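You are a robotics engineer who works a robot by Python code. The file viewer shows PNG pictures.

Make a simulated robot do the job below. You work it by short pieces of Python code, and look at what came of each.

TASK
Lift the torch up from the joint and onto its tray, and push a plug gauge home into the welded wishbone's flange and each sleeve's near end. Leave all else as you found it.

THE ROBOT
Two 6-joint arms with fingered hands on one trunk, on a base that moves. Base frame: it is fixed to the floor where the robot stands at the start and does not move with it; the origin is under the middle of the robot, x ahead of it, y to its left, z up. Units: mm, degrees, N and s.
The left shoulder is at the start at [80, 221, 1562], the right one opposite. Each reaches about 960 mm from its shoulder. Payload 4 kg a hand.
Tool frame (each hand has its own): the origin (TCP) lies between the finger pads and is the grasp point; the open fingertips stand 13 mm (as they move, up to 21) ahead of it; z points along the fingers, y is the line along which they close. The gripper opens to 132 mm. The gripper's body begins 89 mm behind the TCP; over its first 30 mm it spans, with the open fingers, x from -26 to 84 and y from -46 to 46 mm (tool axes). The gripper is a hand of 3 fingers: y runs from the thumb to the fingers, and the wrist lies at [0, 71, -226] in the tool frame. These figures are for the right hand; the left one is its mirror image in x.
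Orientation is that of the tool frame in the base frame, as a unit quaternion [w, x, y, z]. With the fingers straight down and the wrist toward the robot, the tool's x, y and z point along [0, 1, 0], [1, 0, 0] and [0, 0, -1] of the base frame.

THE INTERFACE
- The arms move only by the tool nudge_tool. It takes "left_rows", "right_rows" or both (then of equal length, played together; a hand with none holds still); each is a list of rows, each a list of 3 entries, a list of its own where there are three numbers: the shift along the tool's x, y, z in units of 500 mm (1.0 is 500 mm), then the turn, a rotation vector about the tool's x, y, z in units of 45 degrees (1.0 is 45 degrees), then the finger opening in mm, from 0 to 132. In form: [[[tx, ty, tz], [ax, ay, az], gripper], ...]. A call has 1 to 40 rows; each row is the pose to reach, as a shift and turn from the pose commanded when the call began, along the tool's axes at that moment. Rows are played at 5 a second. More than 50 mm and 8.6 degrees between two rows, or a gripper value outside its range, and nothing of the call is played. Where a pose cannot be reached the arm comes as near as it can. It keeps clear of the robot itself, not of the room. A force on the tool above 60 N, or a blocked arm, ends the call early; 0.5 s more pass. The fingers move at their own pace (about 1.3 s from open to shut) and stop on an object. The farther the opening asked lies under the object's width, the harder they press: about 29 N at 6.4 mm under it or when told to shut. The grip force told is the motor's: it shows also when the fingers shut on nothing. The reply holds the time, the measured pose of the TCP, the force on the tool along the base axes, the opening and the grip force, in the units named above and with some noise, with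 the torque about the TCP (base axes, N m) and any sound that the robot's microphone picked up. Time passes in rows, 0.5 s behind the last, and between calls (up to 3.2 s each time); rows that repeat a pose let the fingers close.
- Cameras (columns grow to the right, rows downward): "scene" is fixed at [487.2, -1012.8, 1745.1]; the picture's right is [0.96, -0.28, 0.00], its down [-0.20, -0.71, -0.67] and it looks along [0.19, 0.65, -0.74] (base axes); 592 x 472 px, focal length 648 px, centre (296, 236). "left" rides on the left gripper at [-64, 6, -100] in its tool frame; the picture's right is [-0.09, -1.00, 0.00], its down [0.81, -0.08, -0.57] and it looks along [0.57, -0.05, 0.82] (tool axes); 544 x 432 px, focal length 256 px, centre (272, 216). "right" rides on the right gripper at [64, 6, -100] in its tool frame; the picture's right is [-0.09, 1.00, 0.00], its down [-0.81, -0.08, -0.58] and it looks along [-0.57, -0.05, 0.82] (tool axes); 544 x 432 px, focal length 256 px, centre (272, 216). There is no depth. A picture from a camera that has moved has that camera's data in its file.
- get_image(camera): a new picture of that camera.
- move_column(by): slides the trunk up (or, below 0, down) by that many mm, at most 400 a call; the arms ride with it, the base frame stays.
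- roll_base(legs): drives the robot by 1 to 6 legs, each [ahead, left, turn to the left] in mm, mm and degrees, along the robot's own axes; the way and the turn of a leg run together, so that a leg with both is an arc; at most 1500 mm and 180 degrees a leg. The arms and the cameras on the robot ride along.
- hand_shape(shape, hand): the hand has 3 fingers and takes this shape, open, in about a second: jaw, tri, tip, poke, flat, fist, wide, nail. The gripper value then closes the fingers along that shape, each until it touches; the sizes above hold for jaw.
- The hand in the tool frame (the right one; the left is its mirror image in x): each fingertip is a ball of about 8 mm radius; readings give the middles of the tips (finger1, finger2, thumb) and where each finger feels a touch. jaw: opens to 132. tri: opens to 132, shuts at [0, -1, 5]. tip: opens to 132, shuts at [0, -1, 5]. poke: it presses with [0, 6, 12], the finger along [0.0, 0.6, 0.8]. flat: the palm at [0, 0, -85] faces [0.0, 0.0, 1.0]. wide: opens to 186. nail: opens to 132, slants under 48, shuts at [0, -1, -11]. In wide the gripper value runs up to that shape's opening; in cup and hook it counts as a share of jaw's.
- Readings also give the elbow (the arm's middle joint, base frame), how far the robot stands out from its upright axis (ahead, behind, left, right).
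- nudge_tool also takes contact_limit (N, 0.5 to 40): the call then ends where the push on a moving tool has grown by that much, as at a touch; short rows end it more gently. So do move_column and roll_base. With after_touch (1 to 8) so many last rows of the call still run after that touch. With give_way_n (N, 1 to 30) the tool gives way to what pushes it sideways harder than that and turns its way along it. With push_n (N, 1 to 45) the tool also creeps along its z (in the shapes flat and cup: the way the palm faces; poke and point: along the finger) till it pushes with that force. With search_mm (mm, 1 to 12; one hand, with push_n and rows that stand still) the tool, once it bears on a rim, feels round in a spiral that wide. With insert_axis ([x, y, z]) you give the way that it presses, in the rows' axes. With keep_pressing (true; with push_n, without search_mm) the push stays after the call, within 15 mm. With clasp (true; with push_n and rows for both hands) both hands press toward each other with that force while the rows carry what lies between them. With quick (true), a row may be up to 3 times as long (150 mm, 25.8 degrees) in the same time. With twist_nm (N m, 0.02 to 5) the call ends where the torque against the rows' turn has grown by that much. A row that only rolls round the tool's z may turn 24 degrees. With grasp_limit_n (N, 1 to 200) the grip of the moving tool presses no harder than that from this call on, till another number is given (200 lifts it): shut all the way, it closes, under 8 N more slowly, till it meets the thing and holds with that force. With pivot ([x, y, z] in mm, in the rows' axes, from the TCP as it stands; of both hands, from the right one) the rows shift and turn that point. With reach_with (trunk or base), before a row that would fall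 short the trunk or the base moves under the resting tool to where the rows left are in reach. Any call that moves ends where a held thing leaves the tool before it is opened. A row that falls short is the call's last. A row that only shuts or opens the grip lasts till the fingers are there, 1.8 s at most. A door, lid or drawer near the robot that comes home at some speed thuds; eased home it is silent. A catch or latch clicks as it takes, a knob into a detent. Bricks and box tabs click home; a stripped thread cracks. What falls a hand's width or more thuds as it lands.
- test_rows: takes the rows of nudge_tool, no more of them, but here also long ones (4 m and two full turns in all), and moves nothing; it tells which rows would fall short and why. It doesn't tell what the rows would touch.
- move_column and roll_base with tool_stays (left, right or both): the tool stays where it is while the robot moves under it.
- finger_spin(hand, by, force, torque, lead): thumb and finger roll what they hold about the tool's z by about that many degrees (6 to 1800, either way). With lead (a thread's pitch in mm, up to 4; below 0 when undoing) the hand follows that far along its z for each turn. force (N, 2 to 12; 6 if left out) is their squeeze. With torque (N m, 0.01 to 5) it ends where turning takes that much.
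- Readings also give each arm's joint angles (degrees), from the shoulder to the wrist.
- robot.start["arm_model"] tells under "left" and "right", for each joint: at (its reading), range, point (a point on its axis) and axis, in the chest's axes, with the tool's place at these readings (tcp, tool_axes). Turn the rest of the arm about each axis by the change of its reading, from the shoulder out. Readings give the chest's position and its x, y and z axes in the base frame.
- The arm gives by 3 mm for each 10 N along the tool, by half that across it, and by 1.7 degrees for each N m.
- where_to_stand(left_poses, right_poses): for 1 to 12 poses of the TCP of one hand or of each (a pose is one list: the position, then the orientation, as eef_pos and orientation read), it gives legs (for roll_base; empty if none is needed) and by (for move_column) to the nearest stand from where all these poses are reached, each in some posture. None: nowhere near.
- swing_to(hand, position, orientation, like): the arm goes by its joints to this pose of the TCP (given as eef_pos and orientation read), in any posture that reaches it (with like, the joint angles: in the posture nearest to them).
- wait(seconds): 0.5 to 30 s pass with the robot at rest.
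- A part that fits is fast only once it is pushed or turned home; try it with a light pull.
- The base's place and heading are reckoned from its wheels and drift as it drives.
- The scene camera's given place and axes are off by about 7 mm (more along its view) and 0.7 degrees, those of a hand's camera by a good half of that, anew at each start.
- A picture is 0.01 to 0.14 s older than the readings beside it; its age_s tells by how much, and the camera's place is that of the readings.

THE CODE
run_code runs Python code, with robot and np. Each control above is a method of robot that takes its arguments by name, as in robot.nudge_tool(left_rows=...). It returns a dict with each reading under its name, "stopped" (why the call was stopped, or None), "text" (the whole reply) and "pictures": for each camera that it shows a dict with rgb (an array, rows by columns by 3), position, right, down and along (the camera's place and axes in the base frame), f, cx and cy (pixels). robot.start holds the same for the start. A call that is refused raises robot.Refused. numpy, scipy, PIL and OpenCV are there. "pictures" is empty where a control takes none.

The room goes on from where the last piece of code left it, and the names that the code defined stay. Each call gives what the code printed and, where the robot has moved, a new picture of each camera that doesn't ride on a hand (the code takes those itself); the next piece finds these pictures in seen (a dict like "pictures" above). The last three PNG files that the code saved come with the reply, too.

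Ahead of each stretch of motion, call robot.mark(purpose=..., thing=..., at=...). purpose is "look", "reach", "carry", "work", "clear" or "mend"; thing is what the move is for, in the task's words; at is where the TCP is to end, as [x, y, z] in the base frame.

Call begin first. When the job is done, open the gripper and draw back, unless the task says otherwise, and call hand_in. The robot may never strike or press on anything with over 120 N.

Request:
begin()

```text
The code runs in /workdir/runs/start0.
t: 0.0
left_eef_pos: [563.3, -61.5, 990.1]
left_orientation: [-0.001, 0.707, 0.707, 0.0]
left_force: [-0.4, -0.5, -0.5]
left_ft_torque: [0.0, -0.04, 0.01]
left_width: 131.7
left_grip_force: 0.0
left_shape: jaw
left_fingertips: [[-11.5, 73.6, 5.9], [12.6, 73.6, 5.2], [-0.4, -74.9, 4.0]]
left_joint angles: [-27.0, 44.8, 0.0, 33.8, 18.6, -114.2, 29.2]
left_elbow: [337.2, 86.8, 1321.1]
right_eef_pos: [413.0, -388.7, 861.5]
right_orientation: [-0.001, 0.707, 0.707, 0.0]
right_force: [0.2, -0.7, -0.2]
right_ft_torque: [-0.04, -0.01, 0.0]
right_width: 131.9
right_grip_force: 0.1
right_shape: jaw
right_fingertips: [[12.7, 74.6, 4.8], [-11.5, 73.9, 5.8], [-0.1, -74.8, 3.8]]
right_joint angles: [22.6, 11.0, 0.0, 66.2, -15.7, -114.0, -24.2]
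right_elbow: [181.5, -263.0, 1196.5]
trunk travel left (down, up): [-814.0, 26.0]
robot x, y, heading: [1.0, -1.3, -0.3]
stands out: [700.0, 290.0, 315.0, 441.0]
chest position: [4.0, -1.5, 1561.9]
chest axes: [[1.0, 0.0, -0.0028], [0.0, 1.0, 0.0012], [0.0028, -0.0012, 1.0]]
at 0 s; pictures: scene
```

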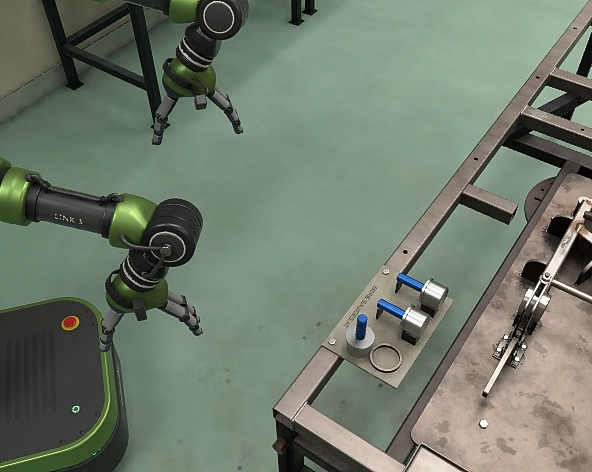

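```python
from PIL import Image
import json
print(robot.start.keys())
for k,v in robot.start.items():
    if k not in ('pictures',): print(k, v)
def sv(p,name,s=2):
    im=Image.fromarray(p['rgb']); im=im.resize((im.width*s,im.height*s),Image.LANCZOS); im.save(name)
P={}
for c in ['scene','left','right']:
    r=robot.get_image(camera=c)
    print(r.keys())
    p=r['pictures'][c]; P[c]=p
    print({k:v for k,v in p.items() if k!='rgb'})
    sv(p,c+'.png')
```

```text
dict_keys(['stopped', 'text', 't', 'left_eef_pos', 'left_orientation', 'left_force', 'left_ft_torque', 'left_width', 'left_grip_force', 'left_shape', 'left_fingertips', 'left_joint angles', 'left_elbow', 'right_eef_pos', 'right_orientation', 'right_force', 'right_ft_torque', 'right_width', 'right_grip_force', 'right_shape', 'right_fingertips', 'right_joint angles', 'right_elbow', 'trunk travel left (down, up)', 'robot x, y, heading', 'stands out', 'chest position', 'chest axes', 'pictures', 'arm_model'])
stopped None
text t: 0.0
left_eef_pos: [563.3, -61.5, 990.1]
left_orientation: [-0.001, 0.707, 0.707, 0.0]
left_force: [-0.4, -0.5, -0.5]
left_ft_torque: [0.0, -0.04, 0.01]
left_width: 131.7
left_grip_force: 0.0
left_shape: jaw
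left_fingertips: [[-11.5, 73.6, 5.9], [12.6, 73.6, 5.2], [-0.4, -74.9, 4.0]]
left_joint angles: [-27.0, 44.8, 0.0, 33.8, 18.6, -114.2, 29.2]
left_elbow: [337.2, 86.8, 1321.1]
right_eef_pos: [413.0, -388.7, 861.5]
right_orientation: [-0.001, 0.707, 0.707, 0.0]
right_force: [0.2, -0.7, -0.2]
right_ft_torque: [-0.04, -0.01, 0.0]
right_width: 131.9
right_grip_force: 0.1
right_shape: jaw
right_fingertips: [[12.7, 74.6, 4.8], [-11.5, 73.9, 5.8], [-0.1, -74.8, 3.8]]
right_joint angles: [22.6, 11.0, 0.0, 66.2, -15.7, -114.0, -24.2]
right_elbow: [181.5, -263.0, 1196.5]
trunk travel left (down, up): [-814.0, 26.0]
robot x, y, heading: [1.0, -1.3, -0.3]
stands out: [700.0, 290.0, 315.0, 441.0]
chest position: [4.0, -1.5, 1561.9]
chest axes: [[1.0, 0.0, -0.0028], [0.0, 1.0, 0.0012], [0.0028, -0.0012, 1.0]]
t 0.0
left_eef_pos [563.3, -61.5, 990.1]
left_orientation [-0.001, 0.707, 0.707, 0.0]
left_force [-0.4, -0.5, -0.5]
left_ft_torque [0.0, -0.04, 0.01]
left_width 131.7
left_grip_force 0.0
left_shape jaw
left_fingertips [[-11.5, 73.6, 5.9], [12.6, 73.6, 5.2], [-0.4, -74.9, 4.0]]
left_joint angles [-27.0, 44.8, 0.0, 33.8, 18.6, -114.2, 29.2]
left_elbow [337.2, 86.8, 1321.1]
right_eef_pos [413.0, -388.7, 861.5]
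right_orientation [-0.001, 0.707, 0.707, 0.0]
right_force [0.2, -0.7, -0.2]
right_ft_torque [-0.04, -0.01, 0.0]
right_width 131.9
right_grip_force 0.1
right_shape jaw
right_fingertips [[12.7, 74.6, 4.8], [-11.5, 73.9, 5.8], [-0.1, -74.8, 3.8]]
right_joint angles [22.6, 11.0, 0.0, 66.2, -15.7, -114.0, -24.2]
right_elbow [181.5, -263.0, 1196.5]
trunk travel left (down, up) [-814.0, 26.0]
robot x, y, heading [1.0, -1.3, -0.3]
stands out [700.0, 290.0, 315.0, 441.0]
chest position [4.0, -1.5, 1561.9]
chest axes [[1.0, 0.0, -0.0028], [0.0, 1.0, 0.0012], [0.0028, -0.0012, 1.0]]
arm_model {'left': {'at': [-27.03, 44.84, 0.0, 33.81, 18.62, -114.16, 29.22], 'range': [[-107.0, 107.0], [-66.0, 124.0], [0.0, 0.0], [2.0, 147.0], [-164.0, 164.0], [-115.0, 115.0], [-172.0, 172.0]], 'point': [[75.3, 222.8, 103.7], [75.6, 222.7, 0.1], [146.5, 186.5, -79.4], [335.8, 90.0, -238.2], [424.9, 44.6, -296.6], [628.2, -59.1, -341.7], [583.4, -59.1, -395.5]], 'axis': [[-0.0028, 0.0012, 1.0], [-0.4544, -0.8908, -0.0002], [0.0, 0.0, 0.0], [-0.4544, -0.8908, -0.0002], [-0.8739, 0.4458, 0.1938], [-0.3756, -0.8723, 0.3131], [0.6393, 0.0007, 0.769]], 'slides': [False, False, False, False, False, False, False], 'tcp': [558.5, -59.3, -567.6], 'tool_axes': [[0.0002, 1.0, -0.0011], [1.0, -0.0002, 0.0045], [0.0045, -0.0011, -1.0]]}, 'right': {'at': [22.63, 11.02, 0.0, 66.18, -15.68, -114.03, -24.24], 'range': [[-107.0, 107.0], [-66.0, 124.0], [0.0, 0.0], [2.0, 147.0], [-164.0, 164.0], [-115.0, 115.0], [-172.0, 172.0]], 'point': [[75.3, -218.8, 104.2], [75.6, -219.0, 0.6], [95.8, -227.4, -109.7], [177.2, -261.3, -359.9], [268.1, -299.2, -420.8], [477.6, -386.6, -471.7], [432.8, -386.6, -525.5]], 'axis': [[0.0028, -0.0012, -1.0], [-0.3848, -0.923, 0.0], [0.0, 0.0, 0.0], [-0.3848, -0.923, 0.0], [0.9007, -0.3755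, -0.2186], [-0.3159, -0.9114, 0.2638], [-0.6392, -0.001, -0.769]], 'slides': [False, False, False, False, False, False, False], 'tcp': [407.9, -386.9, -697.6], 'tool_axes': [[0.0002, 1.0, -0.0015], [1.0, -0.0002, 0.0047], [0.0047, -0.0015, -1.0]]}}
dict_keys(['stopped', 'text', 'taken', 'pictures'])
{'position': array([  487.2, -1012.8,  1745.1]), 'right': array([ 0.961 , -0.2764,  0.    ]), 'down': array([-0.2045, -0.7112, -0.6726]), 'along': array([ 0.1859,  0.6464, -0.74  ]), 'f': 648.4, 'cx': 296.0, 'cy': 236.0, 'age_s': 0.027}
dict_keys(['stopped', 'text', 'taken', 'pictures'])
{'position': array([ 570.9, -125.2, 1090.5]), 'right': array([-0.9956, -0.0939,  0.0016]), 'down': array([-0.0758,  0.8135,  0.5766]), 'along': array([-0.0555,  0.5739, -0.817 ]), 'f': 255.9, 'cx': 272.0, 'cy': 216.0, 'age_s': 0.042}
dict_keys(['stopped', 'text', 'taken', 'pictures'])
{'position': array([ 419. , -323.3,  960.1]), 'right': array([ 0.9956, -0.0942, -0.0018]), 'down': array([-0.0759, -0.8144,  0.5754]), 'along': array([-0.0556, -0.5726, -0.8179]), 'f': 255.9, 'cx': 272.0, 'cy': 216.0, 'age_s': 0.02}
at 0 s; pictures: scene.png, left.png, right.png
```

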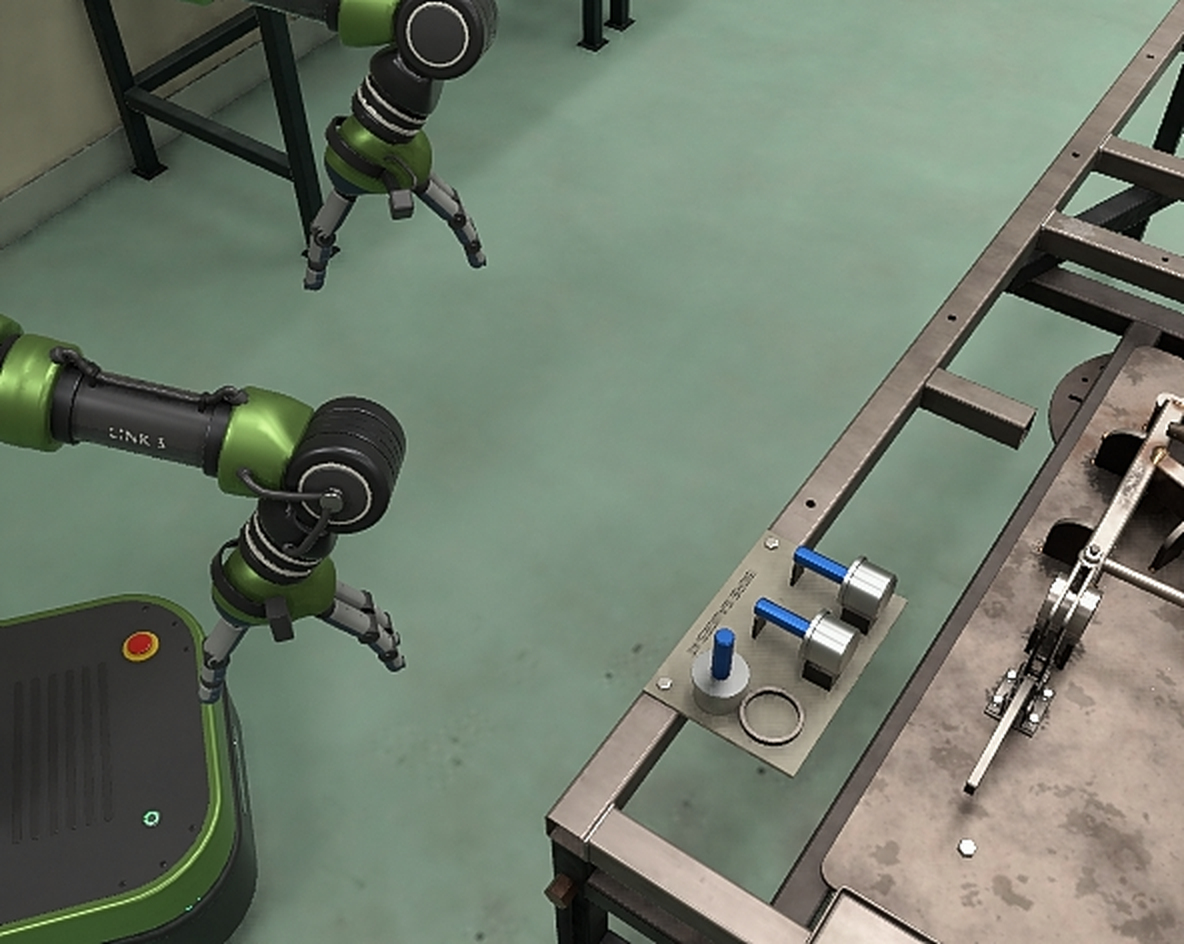

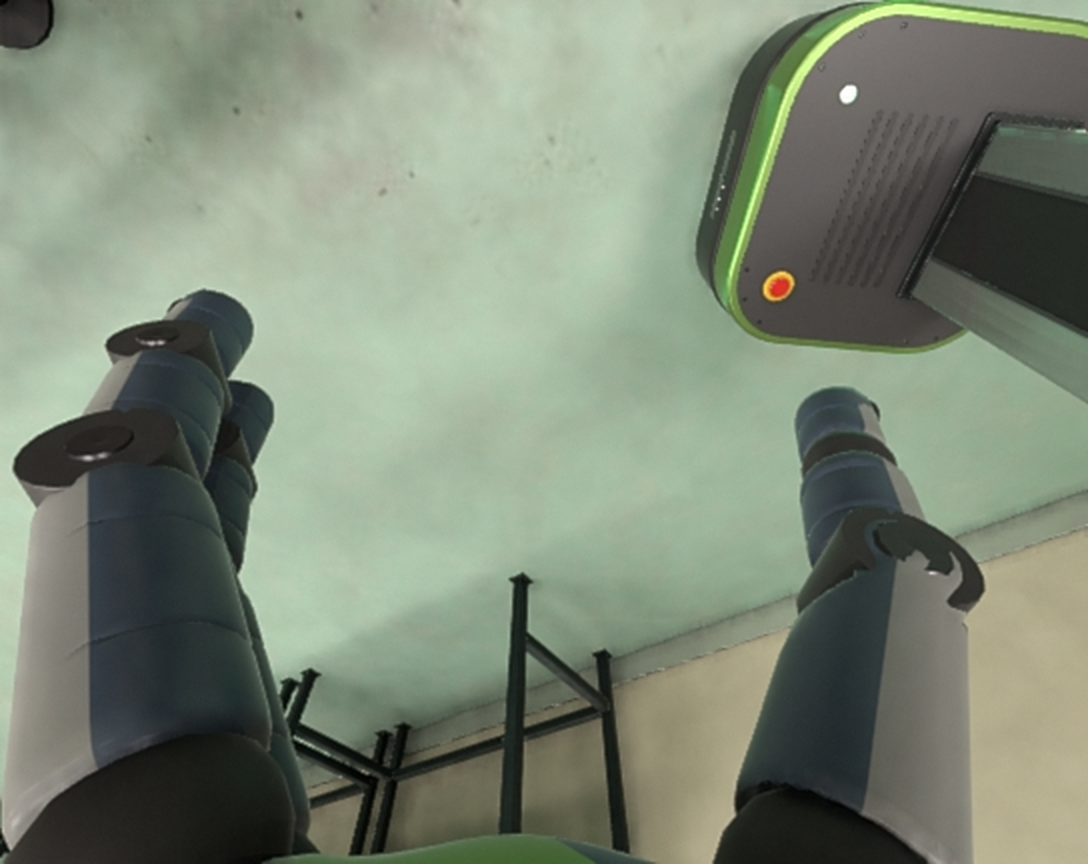

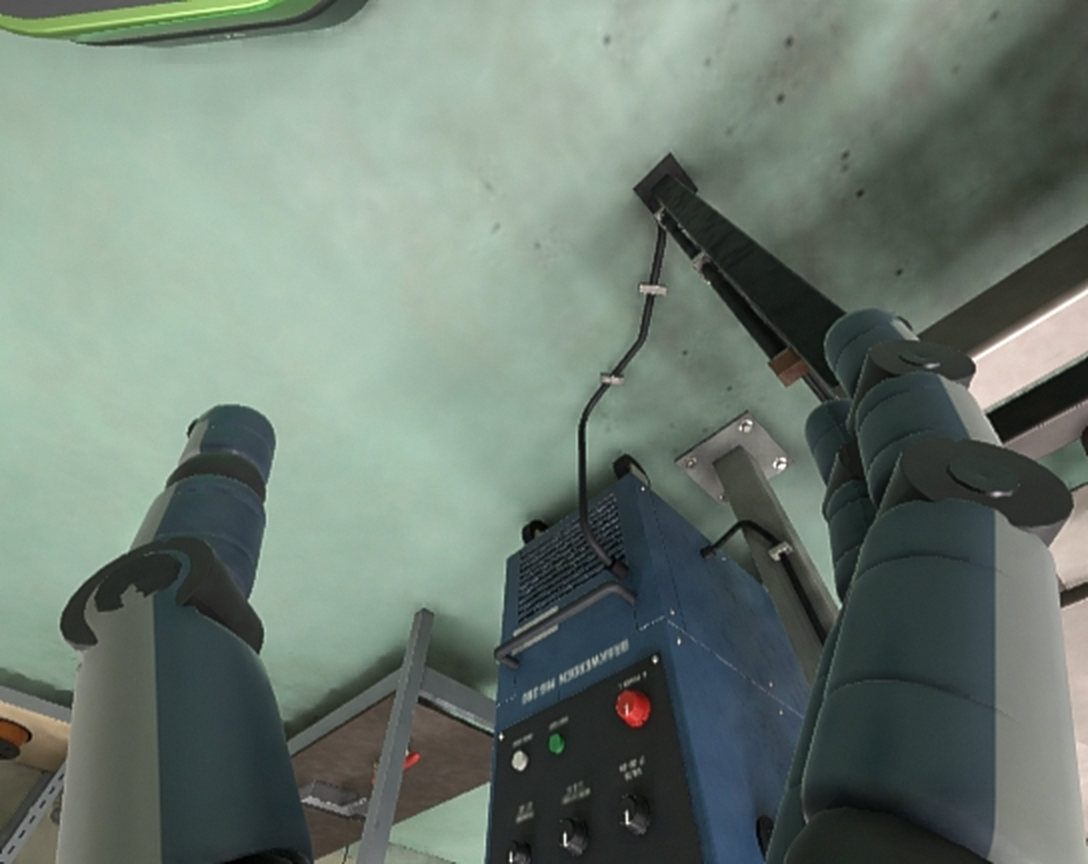

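```python
from scipy.spatial.transform import Rotation as R
def ray(p,u,v):
    d=p['along']+p['right']*(u-p['cx'])/p['f']+p['down']*(v-p['cy'])/p['f']
    return np.array(p['position'],float), d/np.linalg.norm(d)
def atz(p,u,v,z):
    o,d=ray(p,u,v); return o+d*(z-o[2])/d[2]
def proj(p,X):
    X=np.array(X,float)-p['position']; z=X@p['along']
    return np.array([p['cx']+p['f']*(X@p['right'])/z, p['cy']+p['f']*(X@p['down'])/z])
def tri(obs):
    A=np.zeros((3,3));b=np.zeros(3)
    for p,u,v in obs:
        o,d=ray(p,u,v); M=np.eye(3)-np.outer(d,d); A+=M;b+=M@o
    X=np.linalg.solve(A,b)
    return X,[np.round(proj(p,X)-[u,v],1) for p,u,v in obs]
def crop(p,box,name,s=4):
    im=Image.fromarray(p['rgb']).crop(box); im=im.resize((im.width*s,im.height*s),Image.BICUBIC); im.save(name)
np.set_printoptions(precision=1,suppress=True)
S=P['scene']
for nm,(u,v) in dict(corner=(274,411),rail_far=(588,2),g1=(361,340),g2=(415,322),g3=(434,294),clamp=(535,305),wb=(585,205),tray=(420,445)).items():
    print(nm,[atz(S,u,v,z) for z in (700,800,900)])
print('foot',atz(P['right'],333,91,0))
crop(S,(300,230,470,400),'a.png',6)
crop(S,(440,150,592,472),'b.png',4)
```

```text
corner [array([ 598.5, -486.8,  700. ]), array([ 587.8, -537.1,  800. ]), array([ 577.2, -587.4,  900. ])]
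rail_far [array([1942.6,  623.6,  700. ]), array([1803.3,  467. ,  800. ]), array([1664.1,  310.4,  900. ])]
g1 [array([ 794.7, -390.8,  700. ]), array([ 765.2, -450.3,  800. ]), array([ 735.8, -509.8,  900. ])]
g2 [array([ 909.6, -380.9,  700. ]), array([ 869.2, -441.4,  800. ]), array([ 828.8, -501.8,  900. ])]
g3 [array([ 973.3, -328.5,  700. ]), array([ 926.7, -393.9,  800. ]), array([ 880.2, -459.4,  900. ])]
clamp [array([1154.7, -409.1,  700. ]), array([1090.8, -466.8,  800. ]), array([1027. , -524.6,  900. ])]
wb [array([1408.5, -190.1,  700. ]), array([1320.4, -268.8,  800. ]), array([1232.2, -347.5,  900. ])]
tray [array([ 819. , -614.9,  700. ]), array([ 787.3, -653. ,  800. ]), array([ 755.5, -691. ,  900. ])]
foot [ 610.1 -495.6    0. ]
at 0 s; pictures: a.png, b.png
```

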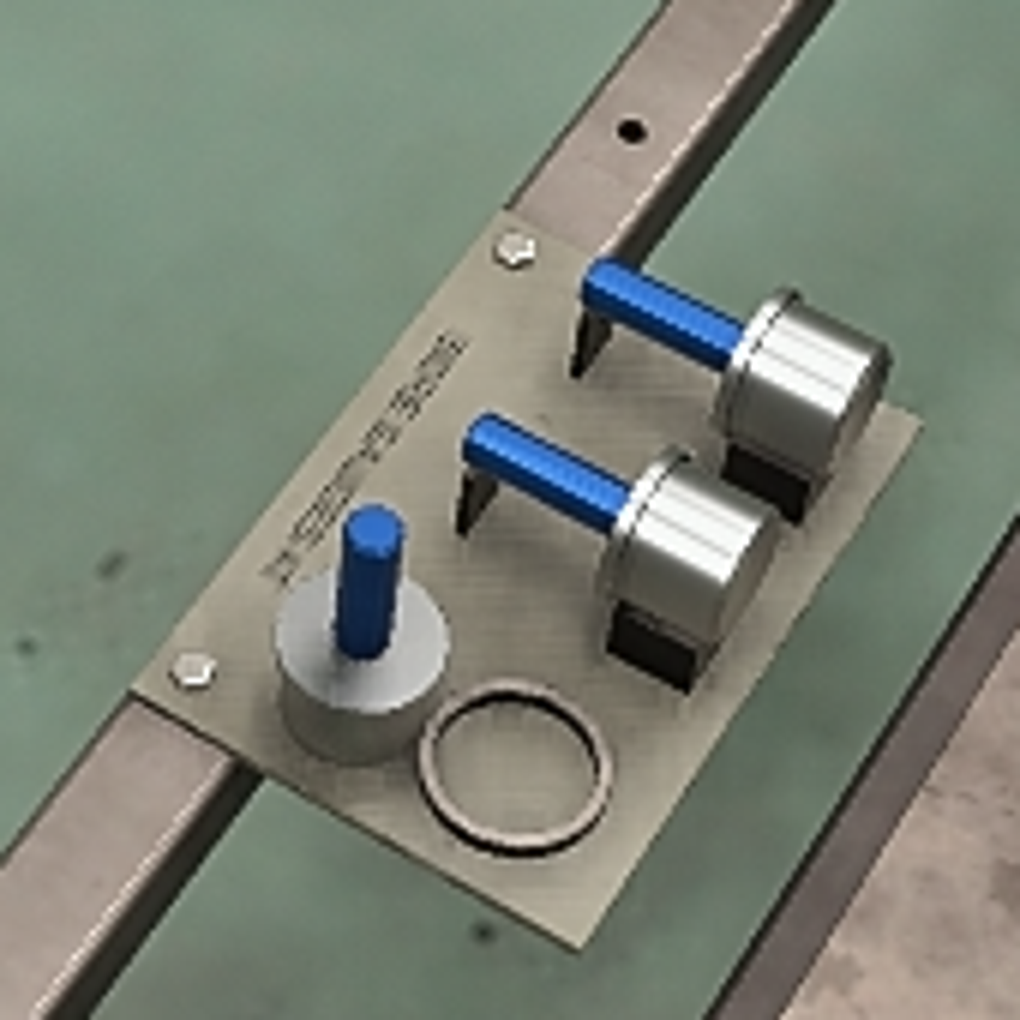

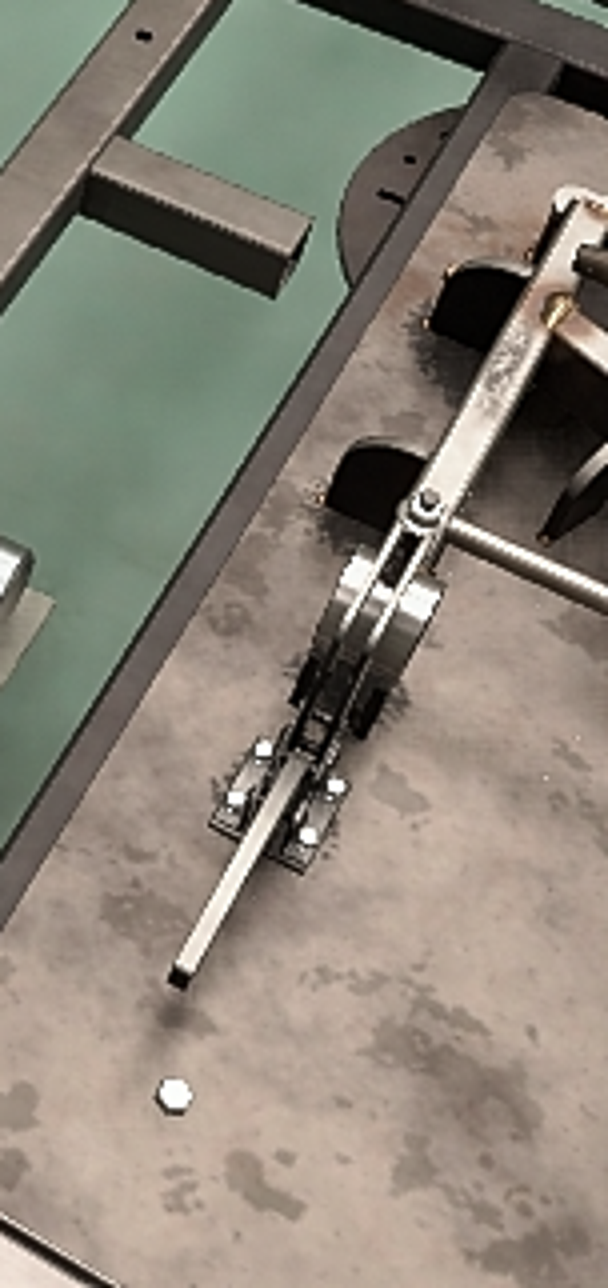

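```python
from scipy.optimize import least_squares
from scipy.spatial.transform import Slerp
AM=robot.start['arm_model']
last=robot.start
def q2R(q): return R.from_quat([q[1],q[2],q[3],q[0]]).as_matrix()
def R2q(M):
    q=R.from_matrix(M).as_quat(); return [float(q[3]),float(q[0]),float(q[1]),float(q[2])]
def pose(h,r=None):
    r=r or last
    return np.array(r[h+'_eef_pos'],float), q2R(r[h+'_orientation'])
def fk(h,q,full=False):
    m=AM[h]; Rm=np.eye(3); t=np.zeros(3); pts=[]
    for i in range(7):
        ax=np.array(m['axis'][i]); pt=np.array(m['point'][i])
        pts.append(Rm@pt+t)
        if np.linalg.norm(ax)<.5: continue
        Ri=R.from_rotvec(ax/np.linalg.norm(ax)*np.radians(q[i]-m['at'][i])).as_matrix()
        t=t+Rm@(pt-Ri@pt); Rm=Rm@Ri
    p=Rm@np.array(m['tcp'])+t; M=Rm@np.array(m['tool_axes']).T
    return (p,M,pts) if full else (p,M)
def chest(r=None):
    r=r or last
    return np.array(r['chest position'],float), np.array(r['chest axes'],float).T
idx=[0,1,3,4,5,6]
def ik(h,p,M,q0,ch=None):
    c,C=ch or chest()
    pl=C.T@(np.array(p)-c); Ml=C.T@M
    rg=np.array(AM[h]['range'])[idx]
    def f(x):
        q=np.zeros(7); q[idx]=x; pp,MM=fk(h,q)
        return np.r_[pp-pl, 300*R.from_matrix(MM@Ml.T).as_rotvec()]
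    x0=np.clip(np.array(q0,float)[idx],rg[:,0]+.01,rg[:,1]-.01)
    s=least_squares(f,x0,bounds=(rg[:,0],rg[:,1]))
    q=np.zeros(7); q[idx]=s.x
    return q,float(np.linalg.norm(s.fun))
def Rz(d): return R.from_euler('z',d,degrees=True).as_matrix()
def Ry(d): return R.from_euler('y',d,degrees=True).as_matrix()
def Rx(d): return R.from_euler('x',d,degrees=True).as_matrix()
DOWN=np.array([[0,1,0],[1,0,0],[0,0,-1.]]).T
def torow(p0,M0,p,M,g):
    return [list(map(float,M0.T@(p-p0)/500)), list(map(float,np.degrees(R.from_matrix(M0.T@M).as_rotvec())/45)), float(g)]
def path(p0,M0,g0,wps,step=40,ang=7.5,n=None,ease=True,blend=25):
    # wps: list of (p,M,g); smooth polyline with rounded corners
    K=[(np.array(p0,float),M0,g0)]+[(np.array(p,float),M,g) for p,M,g in wps]
    d=[max(np.linalg.norm(K[i+1][0]-K[i][0])/step, np.degrees(R.from_matrix(K[i][1].T@K[i+1][1]).magnitude())/ang,1e-3) for i in range(len(K)-1)]
    s=np.r_[0,np.cumsum(d)]
    sl=Slerp(s,R.from_matrix([k[1] for k in K]))
    PP=np.array([k[0] for k in K]); GG=[k[2] for k in K]
    if n is None: n=int(np.ceil(s[-1]+(1.5 if ease else 0)))
    tt=np.arange(1,n+1)/n
    if ease and n>=4:
        v=np.ones(n); v[0]=.5; v[-1]=.35; v[-2]=.75; tt=np.cumsum(v)/v.sum()
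    out=[]
    for t in tt:
        x=min(t*s[-1],s[-1]); w=min(blend/step,x,s[-1]-x)
        xs=np.linspace(x-w,x+w,9)
        p=np.array([np.interp(xs,s,PP[:,j]).mean() for j in range(3)])
        out.append((p,sl(x).as_matrix(),float(np.interp(x,s,GG))))
    return out
def rows_of(h,pl,base=None):
    p0,M0=base or pose(h)
    return [torow(p0,M0,p,M,g) for p,M,g in pl]
def follow(h,pl,q0=None,ch=None,pr=True):
    q=np.array(q0 if q0 is not None else last[h+'_joint angles']); 
    for i,(p,M,g) in enumerate(pl):
        q,e=ik(h,p,M,q,ch)
        if pr: print(i,p,q,round(e,1))
    return q
for h,yaw,pt in (('right',90,[400,-250,1150]),('left',-90,[400,250,1150])):
  for tilt in (0,15,30):
    M=Ry(-tilt)@Rz(yaw)@DOWN
    print(h,tilt,ik(h,pt,M,last[h+'_joint angles']))
```

```text
right 0 (array([  -5.1,   -5. ,    0. ,  131. ,  -46. , -115. , -111.1]), 35.67668294235659)
right 15 (array([  -8.9,   -9.9,    0. ,  138.1,  -46.1, -112.5, -100.1]), 4.505815856224108e-11)
right 30 (array([-11.2, -21.1,   0. , 142.7, -45.4, -97.7, -84. ]), 3.185478791605716e-13)
left 0 (array([  -5.2,   -5. ,    0. ,  130.9,  -46. , -115. , -111. ]), 35.98983274772844)
left 15 (array([  -9.1,   -9.8,    0. ,  138.1,  -46.2, -112.6, -100. ]), 2.918210030447101e-13)
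left 30 (array([-11.4, -21.1,   0. , 142.7, -45.4, -97.8, -83.9]), 7.284708070857983e-12)
at 0 s; pictures: none, as the robot has not moved
```

```python
LOG=[]
def show(r,hs=('left','right')):
    global last
    last=r
    print('t',r['t'],'stopped:',r['stopped'], '| base',r.get('robot x, y, heading'))
    for h in hs:
        print(h,'pos',r[h+'_eef_pos'],'q',r[h+'_orientation'],'F',r[h+'_force'],'T',r[h+'_ft_torque'],'w',r[h+'_width'],'gf',r[h+'_grip_force'],'J',r[h+'_joint angles'])
    known=('t:','left_','right_','trunk','robot x','stands','chest')
    for l in r['text'].split('\n'):
        if not l.startswith(known) or 'touch' in l: print('  >>',l)
    LOG.append(r)
IM={}
def snap(c,key,s=2,save=True):
    p=robot.get_image(camera=c)['pictures'][c]; IM[key]=p
    if save: sv(p,key+'.png',s)
    return p
tR=np.array([500,-230,1150.]); MR=Ry(-20)@Rz(80)@DOWN
tL=np.array([500,200,1150.]); ML=Ry(-20)@Rz(-90)@DOWN
pr=path(*pose('right'),132,[(tR,MR,132)],n=14)
pl=path(*pose('left'),132,[(tL,ML,132)],n=14)
follow('right',pr); follow('left',pl)
print(robot.test_rows(left_rows=rows_of('left',pl),right_rows=rows_of('right',pr))['text'])
```

```text
0 [ 416.5 -382.4  872.9] [  21.1   10.4    0.    68.8  -17.1 -115.   -26.3] 0.1
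1 [ 423.4 -369.8  895.8] [  18.3    7.9    0.    75.3  -20.  -115.   -30.8] 9.3
2 [ 430.3 -357.2  918.7] [  15.7    5.5    0.    81.6  -22.9 -115.   -35.4] 16.0
3 [ 437.2 -344.6  941.6] [  13.     3.5    0.    87.6  -25.8 -115.   -40.2] 20.4
4 [ 444.1 -332.   964.5] [  10.3    1.9    0.    93.1  -28.6 -115.   -45.1] 22.8
5 [ 451.  -319.4  987.4] [   7.6    0.7    0.    98.2  -31.3 -115.   -50. ] 23.6
6 [ 457.9 -306.8 1010.3] [   5.     0.     0.   102.7  -33.9 -115.   -55. ] 23.1
7 [ 464.8 -294.2 1033.2] [   2.4   -0.3    0.   106.9  -36.4 -115.   -60.1] 21.3
8 [ 471.7 -281.6 1056.1] [  -0.2   -0.2    0.   110.7  -38.7 -115.   -65.3] 18.5
9 [ 478.6 -269.  1079. ] [  -2.7    0.3    0.   114.2  -40.9 -115.   -70.6] 14.7
10 [ 485.5 -256.5 1101.9] [  -5.1    1.1    0.   117.3  -42.8 -115.   -76. ] 10.1
11 [ 492.4 -243.9 1124.8] [  -7.4    2.4    0.   120.2  -44.4 -115.   -81.5] 4.9
12 [ 497.6 -234.4 1142. ] [  -9.     3.5    0.   122.1  -45.4 -115.   -85.8] 0.6
13 [ 500. -230. 1150.] [  -9.6    4.     0.   123.   -45.7 -114.7  -87.7] 0.0
0 [560.8 -51.1 996.4] [ -27.    45.4    0.    32.9   15.6 -115.    25.7] 4.8
1 [ 555.8  -30.4 1009.1] [ -26.8   48.5    0.    27.2    9.3 -115.    18.2] 24.5
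2 [ 550.7   -9.6 1021.8] [ -26.7   51.6    0.    21.8    3.  -115.    10.8] 43.0
3 [ 545.7   11.1 1034.5] [ -26.4   54.2    0.    17.3   -3.3 -115.     3.7] 61.1
4 [ 540.7   31.9 1047.2] [ -26.2   56.3    0.    14.    -9.3 -115.    -3.1] 79.4
5 [ 535.7   52.6 1059.9] [ -25.8   62.3    0.     2.   -14.7 -109.7   -8.3] 96.2
6 [ 530.6   73.4 1072.6] [ -25.4   62.6    0.     2.   -20.3 -109.9  -14.8] 116.1
7 [ 525.6   94.2 1085.3] [ -24.8   62.8    0.     2.   -25.7 -109.5  -21.2] 136.9
8 [ 520.6  114.9 1098. ] [ -24.1   63.     0.     2.   -30.8 -108.6  -27.8] 158.5
9 [ 515.6  135.7 1110.7] [ -23.1   63.2    0.     2.   -35.6 -107.1  -34.3] 180.7
10 [ 510.5  156.4 1123.4] [ -21.9   63.6    0.     2.   -39.8 -105.1  -41. ] 203.4
11 [ 505.5  177.2 1136. ] [ -20.3   64.     0.     2.   -43.5 -102.5  -48. ] 226.6
12 [ 501.8  192.7 1145.6] [ -18.9   64.5    0.     2.   -45.7 -100.2  -53.5] 244.0
13 [ 500.  200. 1150.] [-18.1  64.7   0.    2.  -46.5 -98.9 -56.2] 252.1
left hand would fall short: row 1, 2, 3, 4, 5, 6, 7, 8, 9, 10, 11, 12, 13, 14 (row 1: joint 5 at its end (1 is at the shoulder); short by 8.0 mm and 2.0 degrees; another posture of the arm reaches the last pose; with reach_with the robot looks for a place from which the rows are in reach)
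right hand would fall short: row 2, 3, 4, 5, 6, 7, 8, 9, 10, 11, 12, 13, 14 (row 2: joint 5 at its end (1 is at the shoulder); short by 25.0 mm and 6.0 degrees; another posture of the arm reaches the last pose; with reach_with the robot looks for a place from which the rows are in reach)
left fingertips at the last pose, as now bent (base frame): [[489.0, 127.0, 1142.0], [512.0, 127.0, 1151.0], [500.0, 276.0, 1147.0]]
right fingertips at the last pose, as now bent (base frame): [[501.0, -154.0, 1145.0], [523.0, -158.0, 1154.0], [487.0, -303.0, 1142.0]]
at 0 s; pictures: scene
```

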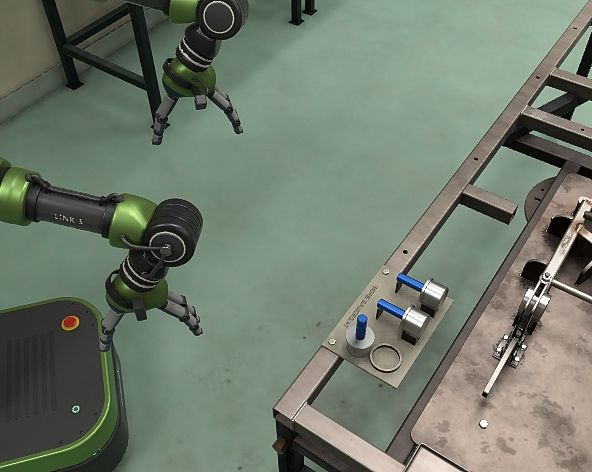

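```python
def fkw(h,q,ch=None):
    c,C=ch or chest(); p,M=fk(h,q); return c+C@p, C@M
def jpath(h,q0,q1,g0,g1,n):
    v=np.ones(n); v[0]=.5; v[-1]=.35; v[-2]=.75; tt=np.cumsum(v)/v.sum()
    p0,M0=pose(h); pf,Mf=fkw(h,q0); dp=p0-pf
    out=[]
    for t in tt:
        p,M=fkw(h,np.array(q0)*(1-t)+np.array(q1)*t); out.append((p+dp*(1-t),M,g0+(g1-g0)*t))
    return out
def steps(pl,h):
    a=[pose(h)]+[(p,M) for p,M,g in pl]
    return max(np.linalg.norm(a[i+1][0]-a[i][0]) for i in range(len(pl))), max(np.degrees(R.from_matrix(a[i][1].T@a[i+1][1]).magnitude()) for i in range(len(pl)))
MR=Ry(-28)@Rz(80)@DOWN; ML=Ry(-28)@Rz(-90)@DOWN
qR,e1=ik('right',tR,MR,[-9,0,0,120,-45,-100,-85]); qL,e2=ik('left',tL,ML,[-9,0,0,120,-45,-100,-85])
print(qR,e1,qL,e2)
pr=jpath('right',last['right_joint angles'],qR,132,132,16); pl=jpath('left',last['left_joint angles'],qL,132,132,16)
print(steps(pr,'right'),steps(pl,'left'))
for a,b in zip(pr,pl): print(a[0],b[0])
print(robot.test_rows(left_rows=rows_of('left',pl),right_rows=rows_of('right',pr))['text'])
```

```text
[ -10.5   -1.1    0.   126.8  -44.8 -108.   -80.8] 2.9200045849328765e-13 [ -16.3   -2.     0.   126.7  -47.8 -104.4  -84.5] 2.7799902996020507e-13
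(np.float64(25.14160409252357), np.float64(6.367946530694784)) (np.float64(39.27079624468085), np.float64(8.299630037854627))
[ 422.  -385.8  868.7] [572.  -57.7 988.1]
[ 438.9 -378.8  884. ] [587.2 -49.3 986.7]
[ 454.5 -370.4  900.4] [599.5 -39.5 988.3]
[ 468.5 -360.8  917.8] [608.6 -28.4 992.6]
[ 480.8 -350.3  936.2] [614.5 -15.7 999.2]
[ 491.4 -338.9  955.3] [ 617.1   -1.5 1007.7]
[ 500.1 -326.8  975.2] [ 616.4   14.3 1018. ]
[ 506.9 -314.3  995.7] [ 612.6   31.7 1029.8]
[ 511.7 -301.6 1016.7] [ 605.7   50.9 1042.9]
[ 514.6 -288.8 1038.1] [ 595.8   71.6 1057.2]
[ 515.6 -276.1 1059.8] [ 583.    94.  1072.8]
[ 514.6 -263.9 1081.7] [ 567.3  118.  1089.6]
[ 511.8 -252.1 1103.7] [ 548.7  143.3 1107.6]
[ 507.1 -241.1 1125.8] [ 527.2  169.8 1127. ]
[ 502.5 -233.4 1142.3] [ 509.   190.3 1142.5]
[ 500. -230. 1150.] [ 500.  200. 1150.]
every row is in reach
left fingertips at the last pose, as now bent (base frame): [[491.0, 127.0, 1141.0], [512.0, 127.0, 1152.0], [501.0, 276.0, 1147.0]]
right fingertips at the last pose, as now bent (base frame): [[502.0, -154.0, 1146.0], [522.0, -158.0, 1157.0], [489.0, -303.0, 1140.0]]
at 0 s; pictures: scene
```

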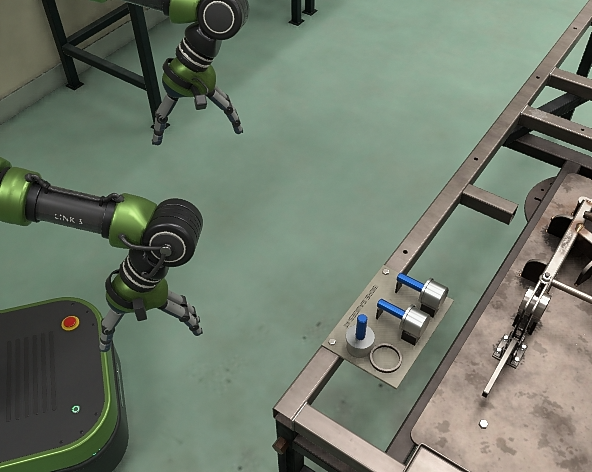

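```python
robot.mark(purpose="reach",thing="torch",at=[500,-230,1150])
r=robot.nudge_tool(left_rows=rows_of('left',pl),right_rows=rows_of('right',pr)); show(r)
snap('left','L1'); snap('right','R1')
def svr(p,name,s=2,box=None):
    im=Image.fromarray(p['rgb'])
    if box: im=im.crop(box)
    im=im.resize((im.width*s,im.height*s),Image.LANCZOS).rotate(180); im.save(name)
```

```text
t 4.5 stopped: None | base [1.0, -1.3, -0.3]
left pos [498.9, 201.2, 1151.4] q [0.0, 0.97, 0.003, 0.241] F [-0.3, 1.0, 0.0] T [-0.01, 0.0, 0.01] w 131.7 gf 0.1 J [-16.2, -2.3, 0.0, 127.5, -47.9, -104.8, -84.8]
right pos [500.7, -228.9, 1149.6] q [0.24, 0.083, 0.967, 0.02] F [-0.4, 0.2, 0.2] T [0.0, -0.01, 0.02] w 131.9 gf 0.0 J [-10.9, -1.3, 0.0, 127.2, -45.2, -108.3, -80.9]
  >> left joints allow a turn about the tool's z of: [80.0, -10.0]
  >> right joints allow a turn about the tool's z of: [10.0, -90.0]
at 4 s; pictures: scene, L1.png, R1.png
```

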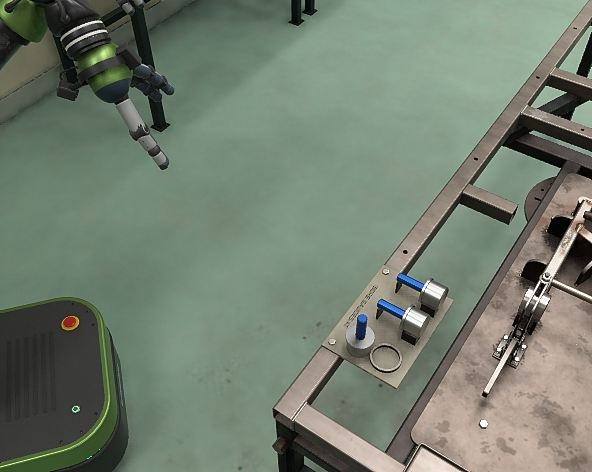

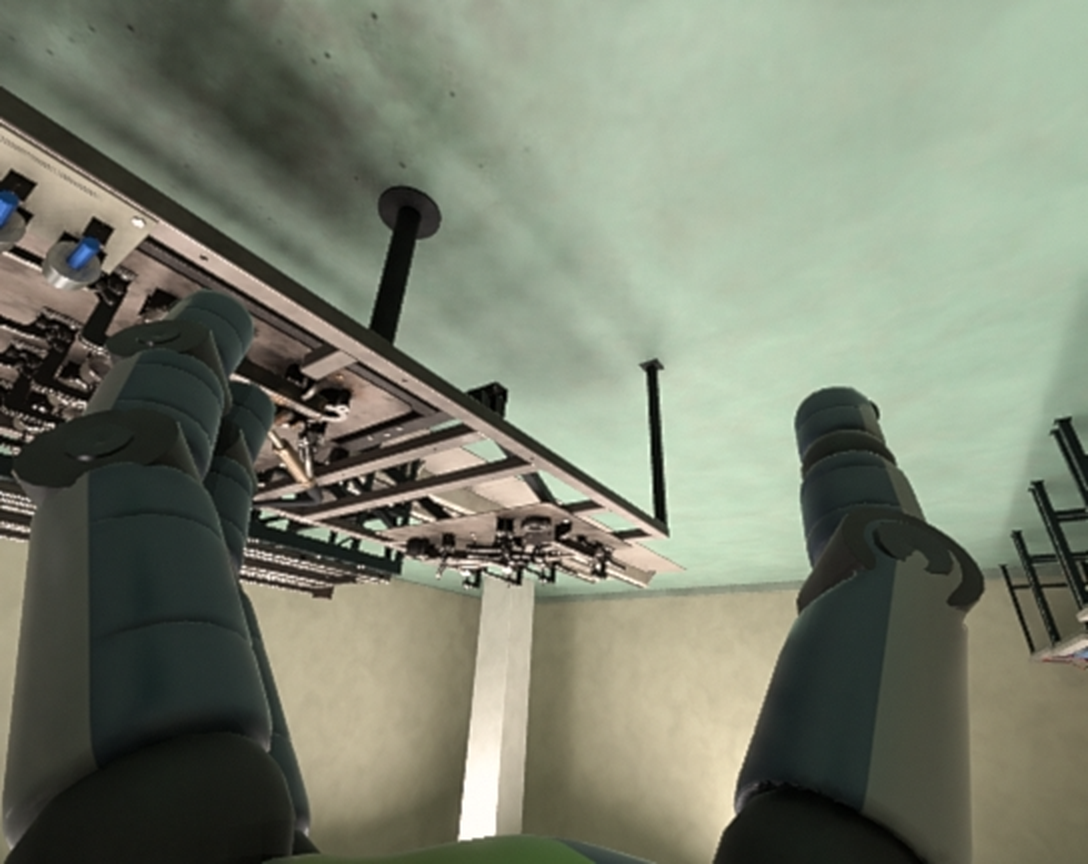

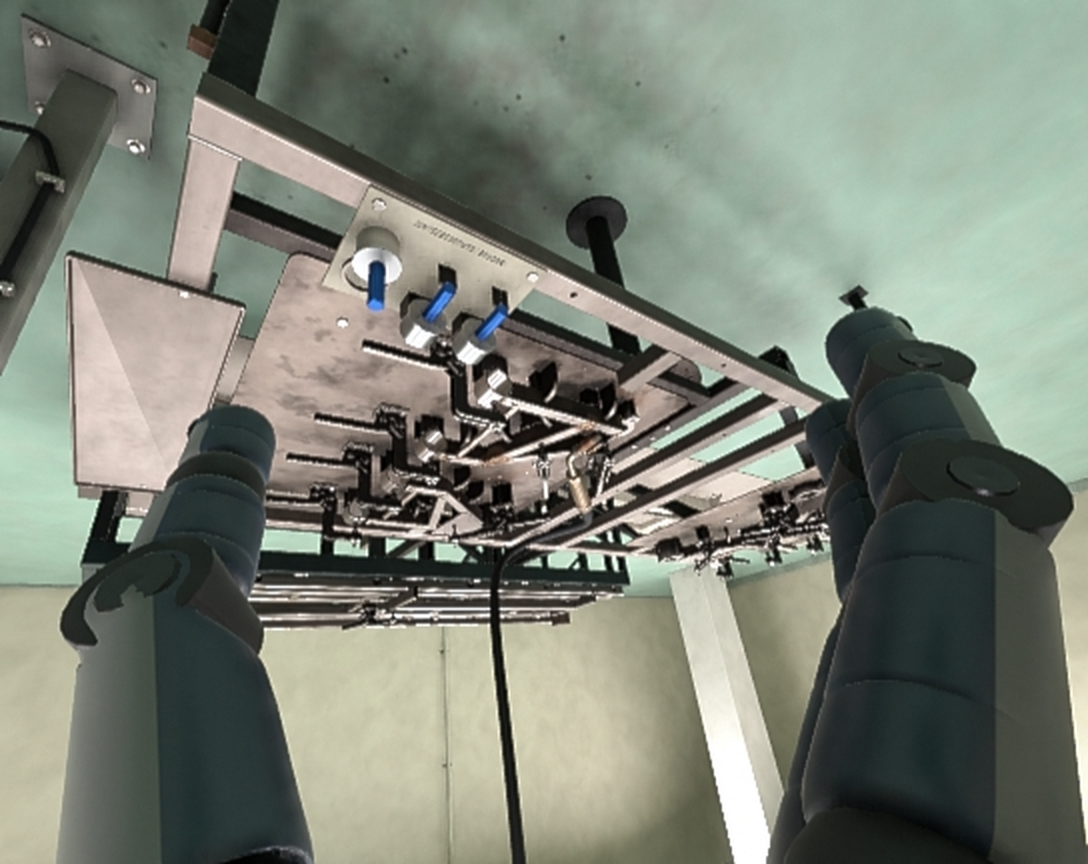

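```python
from PIL import ImageDraw
def view(p,box,name,s=5,rot=True,tick=10,marks=(),gamma=1.0,lines=()):
    if isinstance(p,str): p=IM[p]
    a=p['rgb']
    if gamma!=1: a=(255*(a/255.)**gamma).astype(np.uint8)
    im=Image.fromarray(a).crop(box); im=im.resize((im.width*s,im.height*s),Image.BICUBIC)
    if rot: im=im.rotate(180)
    W,H=im.size; d=ImageDraw.Draw(im)
    def T(u,v):
        x=(u-box[0])*s; y=(v-box[1])*s
        return (W-x,H-y) if rot else (x,y)
    for u in range(-(-box[0]//tick)*tick,box[2],tick):
        x,_=T(u,0); d.line([(x,0),(x,7)],fill=(255,255,0)); d.text((x-8,8),str(u),fill=(255,255,0)); d.line([(x,H-7),(x,H)],fill=(255,255,0))
    for v in range(-(-box[1]//tick)*tick,box[3],tick):
        _,y=T(0,v); d.line([(0,y),(7,y)],fill=(255,255,0)); d.text((9,y-5),str(v),fill=(255,255,0)); d.line([(W-7,y),(W,y)],fill=(255,255,0))
    for m in marks:
        x,y=T(*(proj(p,m) if len(m)==3 else m)); d.line([(x-5,y),(x+5,y)],fill=(255,0,0)); d.line([(x,y-5),(x,y+5)],fill=(255,0,0))
    for L in lines:
        d.line([T(*proj(p,X)) for X in L],fill=(0,255,0))
    im.save(name)
view('R1',(150,130,350,310),'a.png',6)
view('L1',(90,150,210,270),'b.png',8)
view('R1',(20,20,220,260),'c.png',4)
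```

```text
at 4 s; pictures: a.png, b.png, c.png
```

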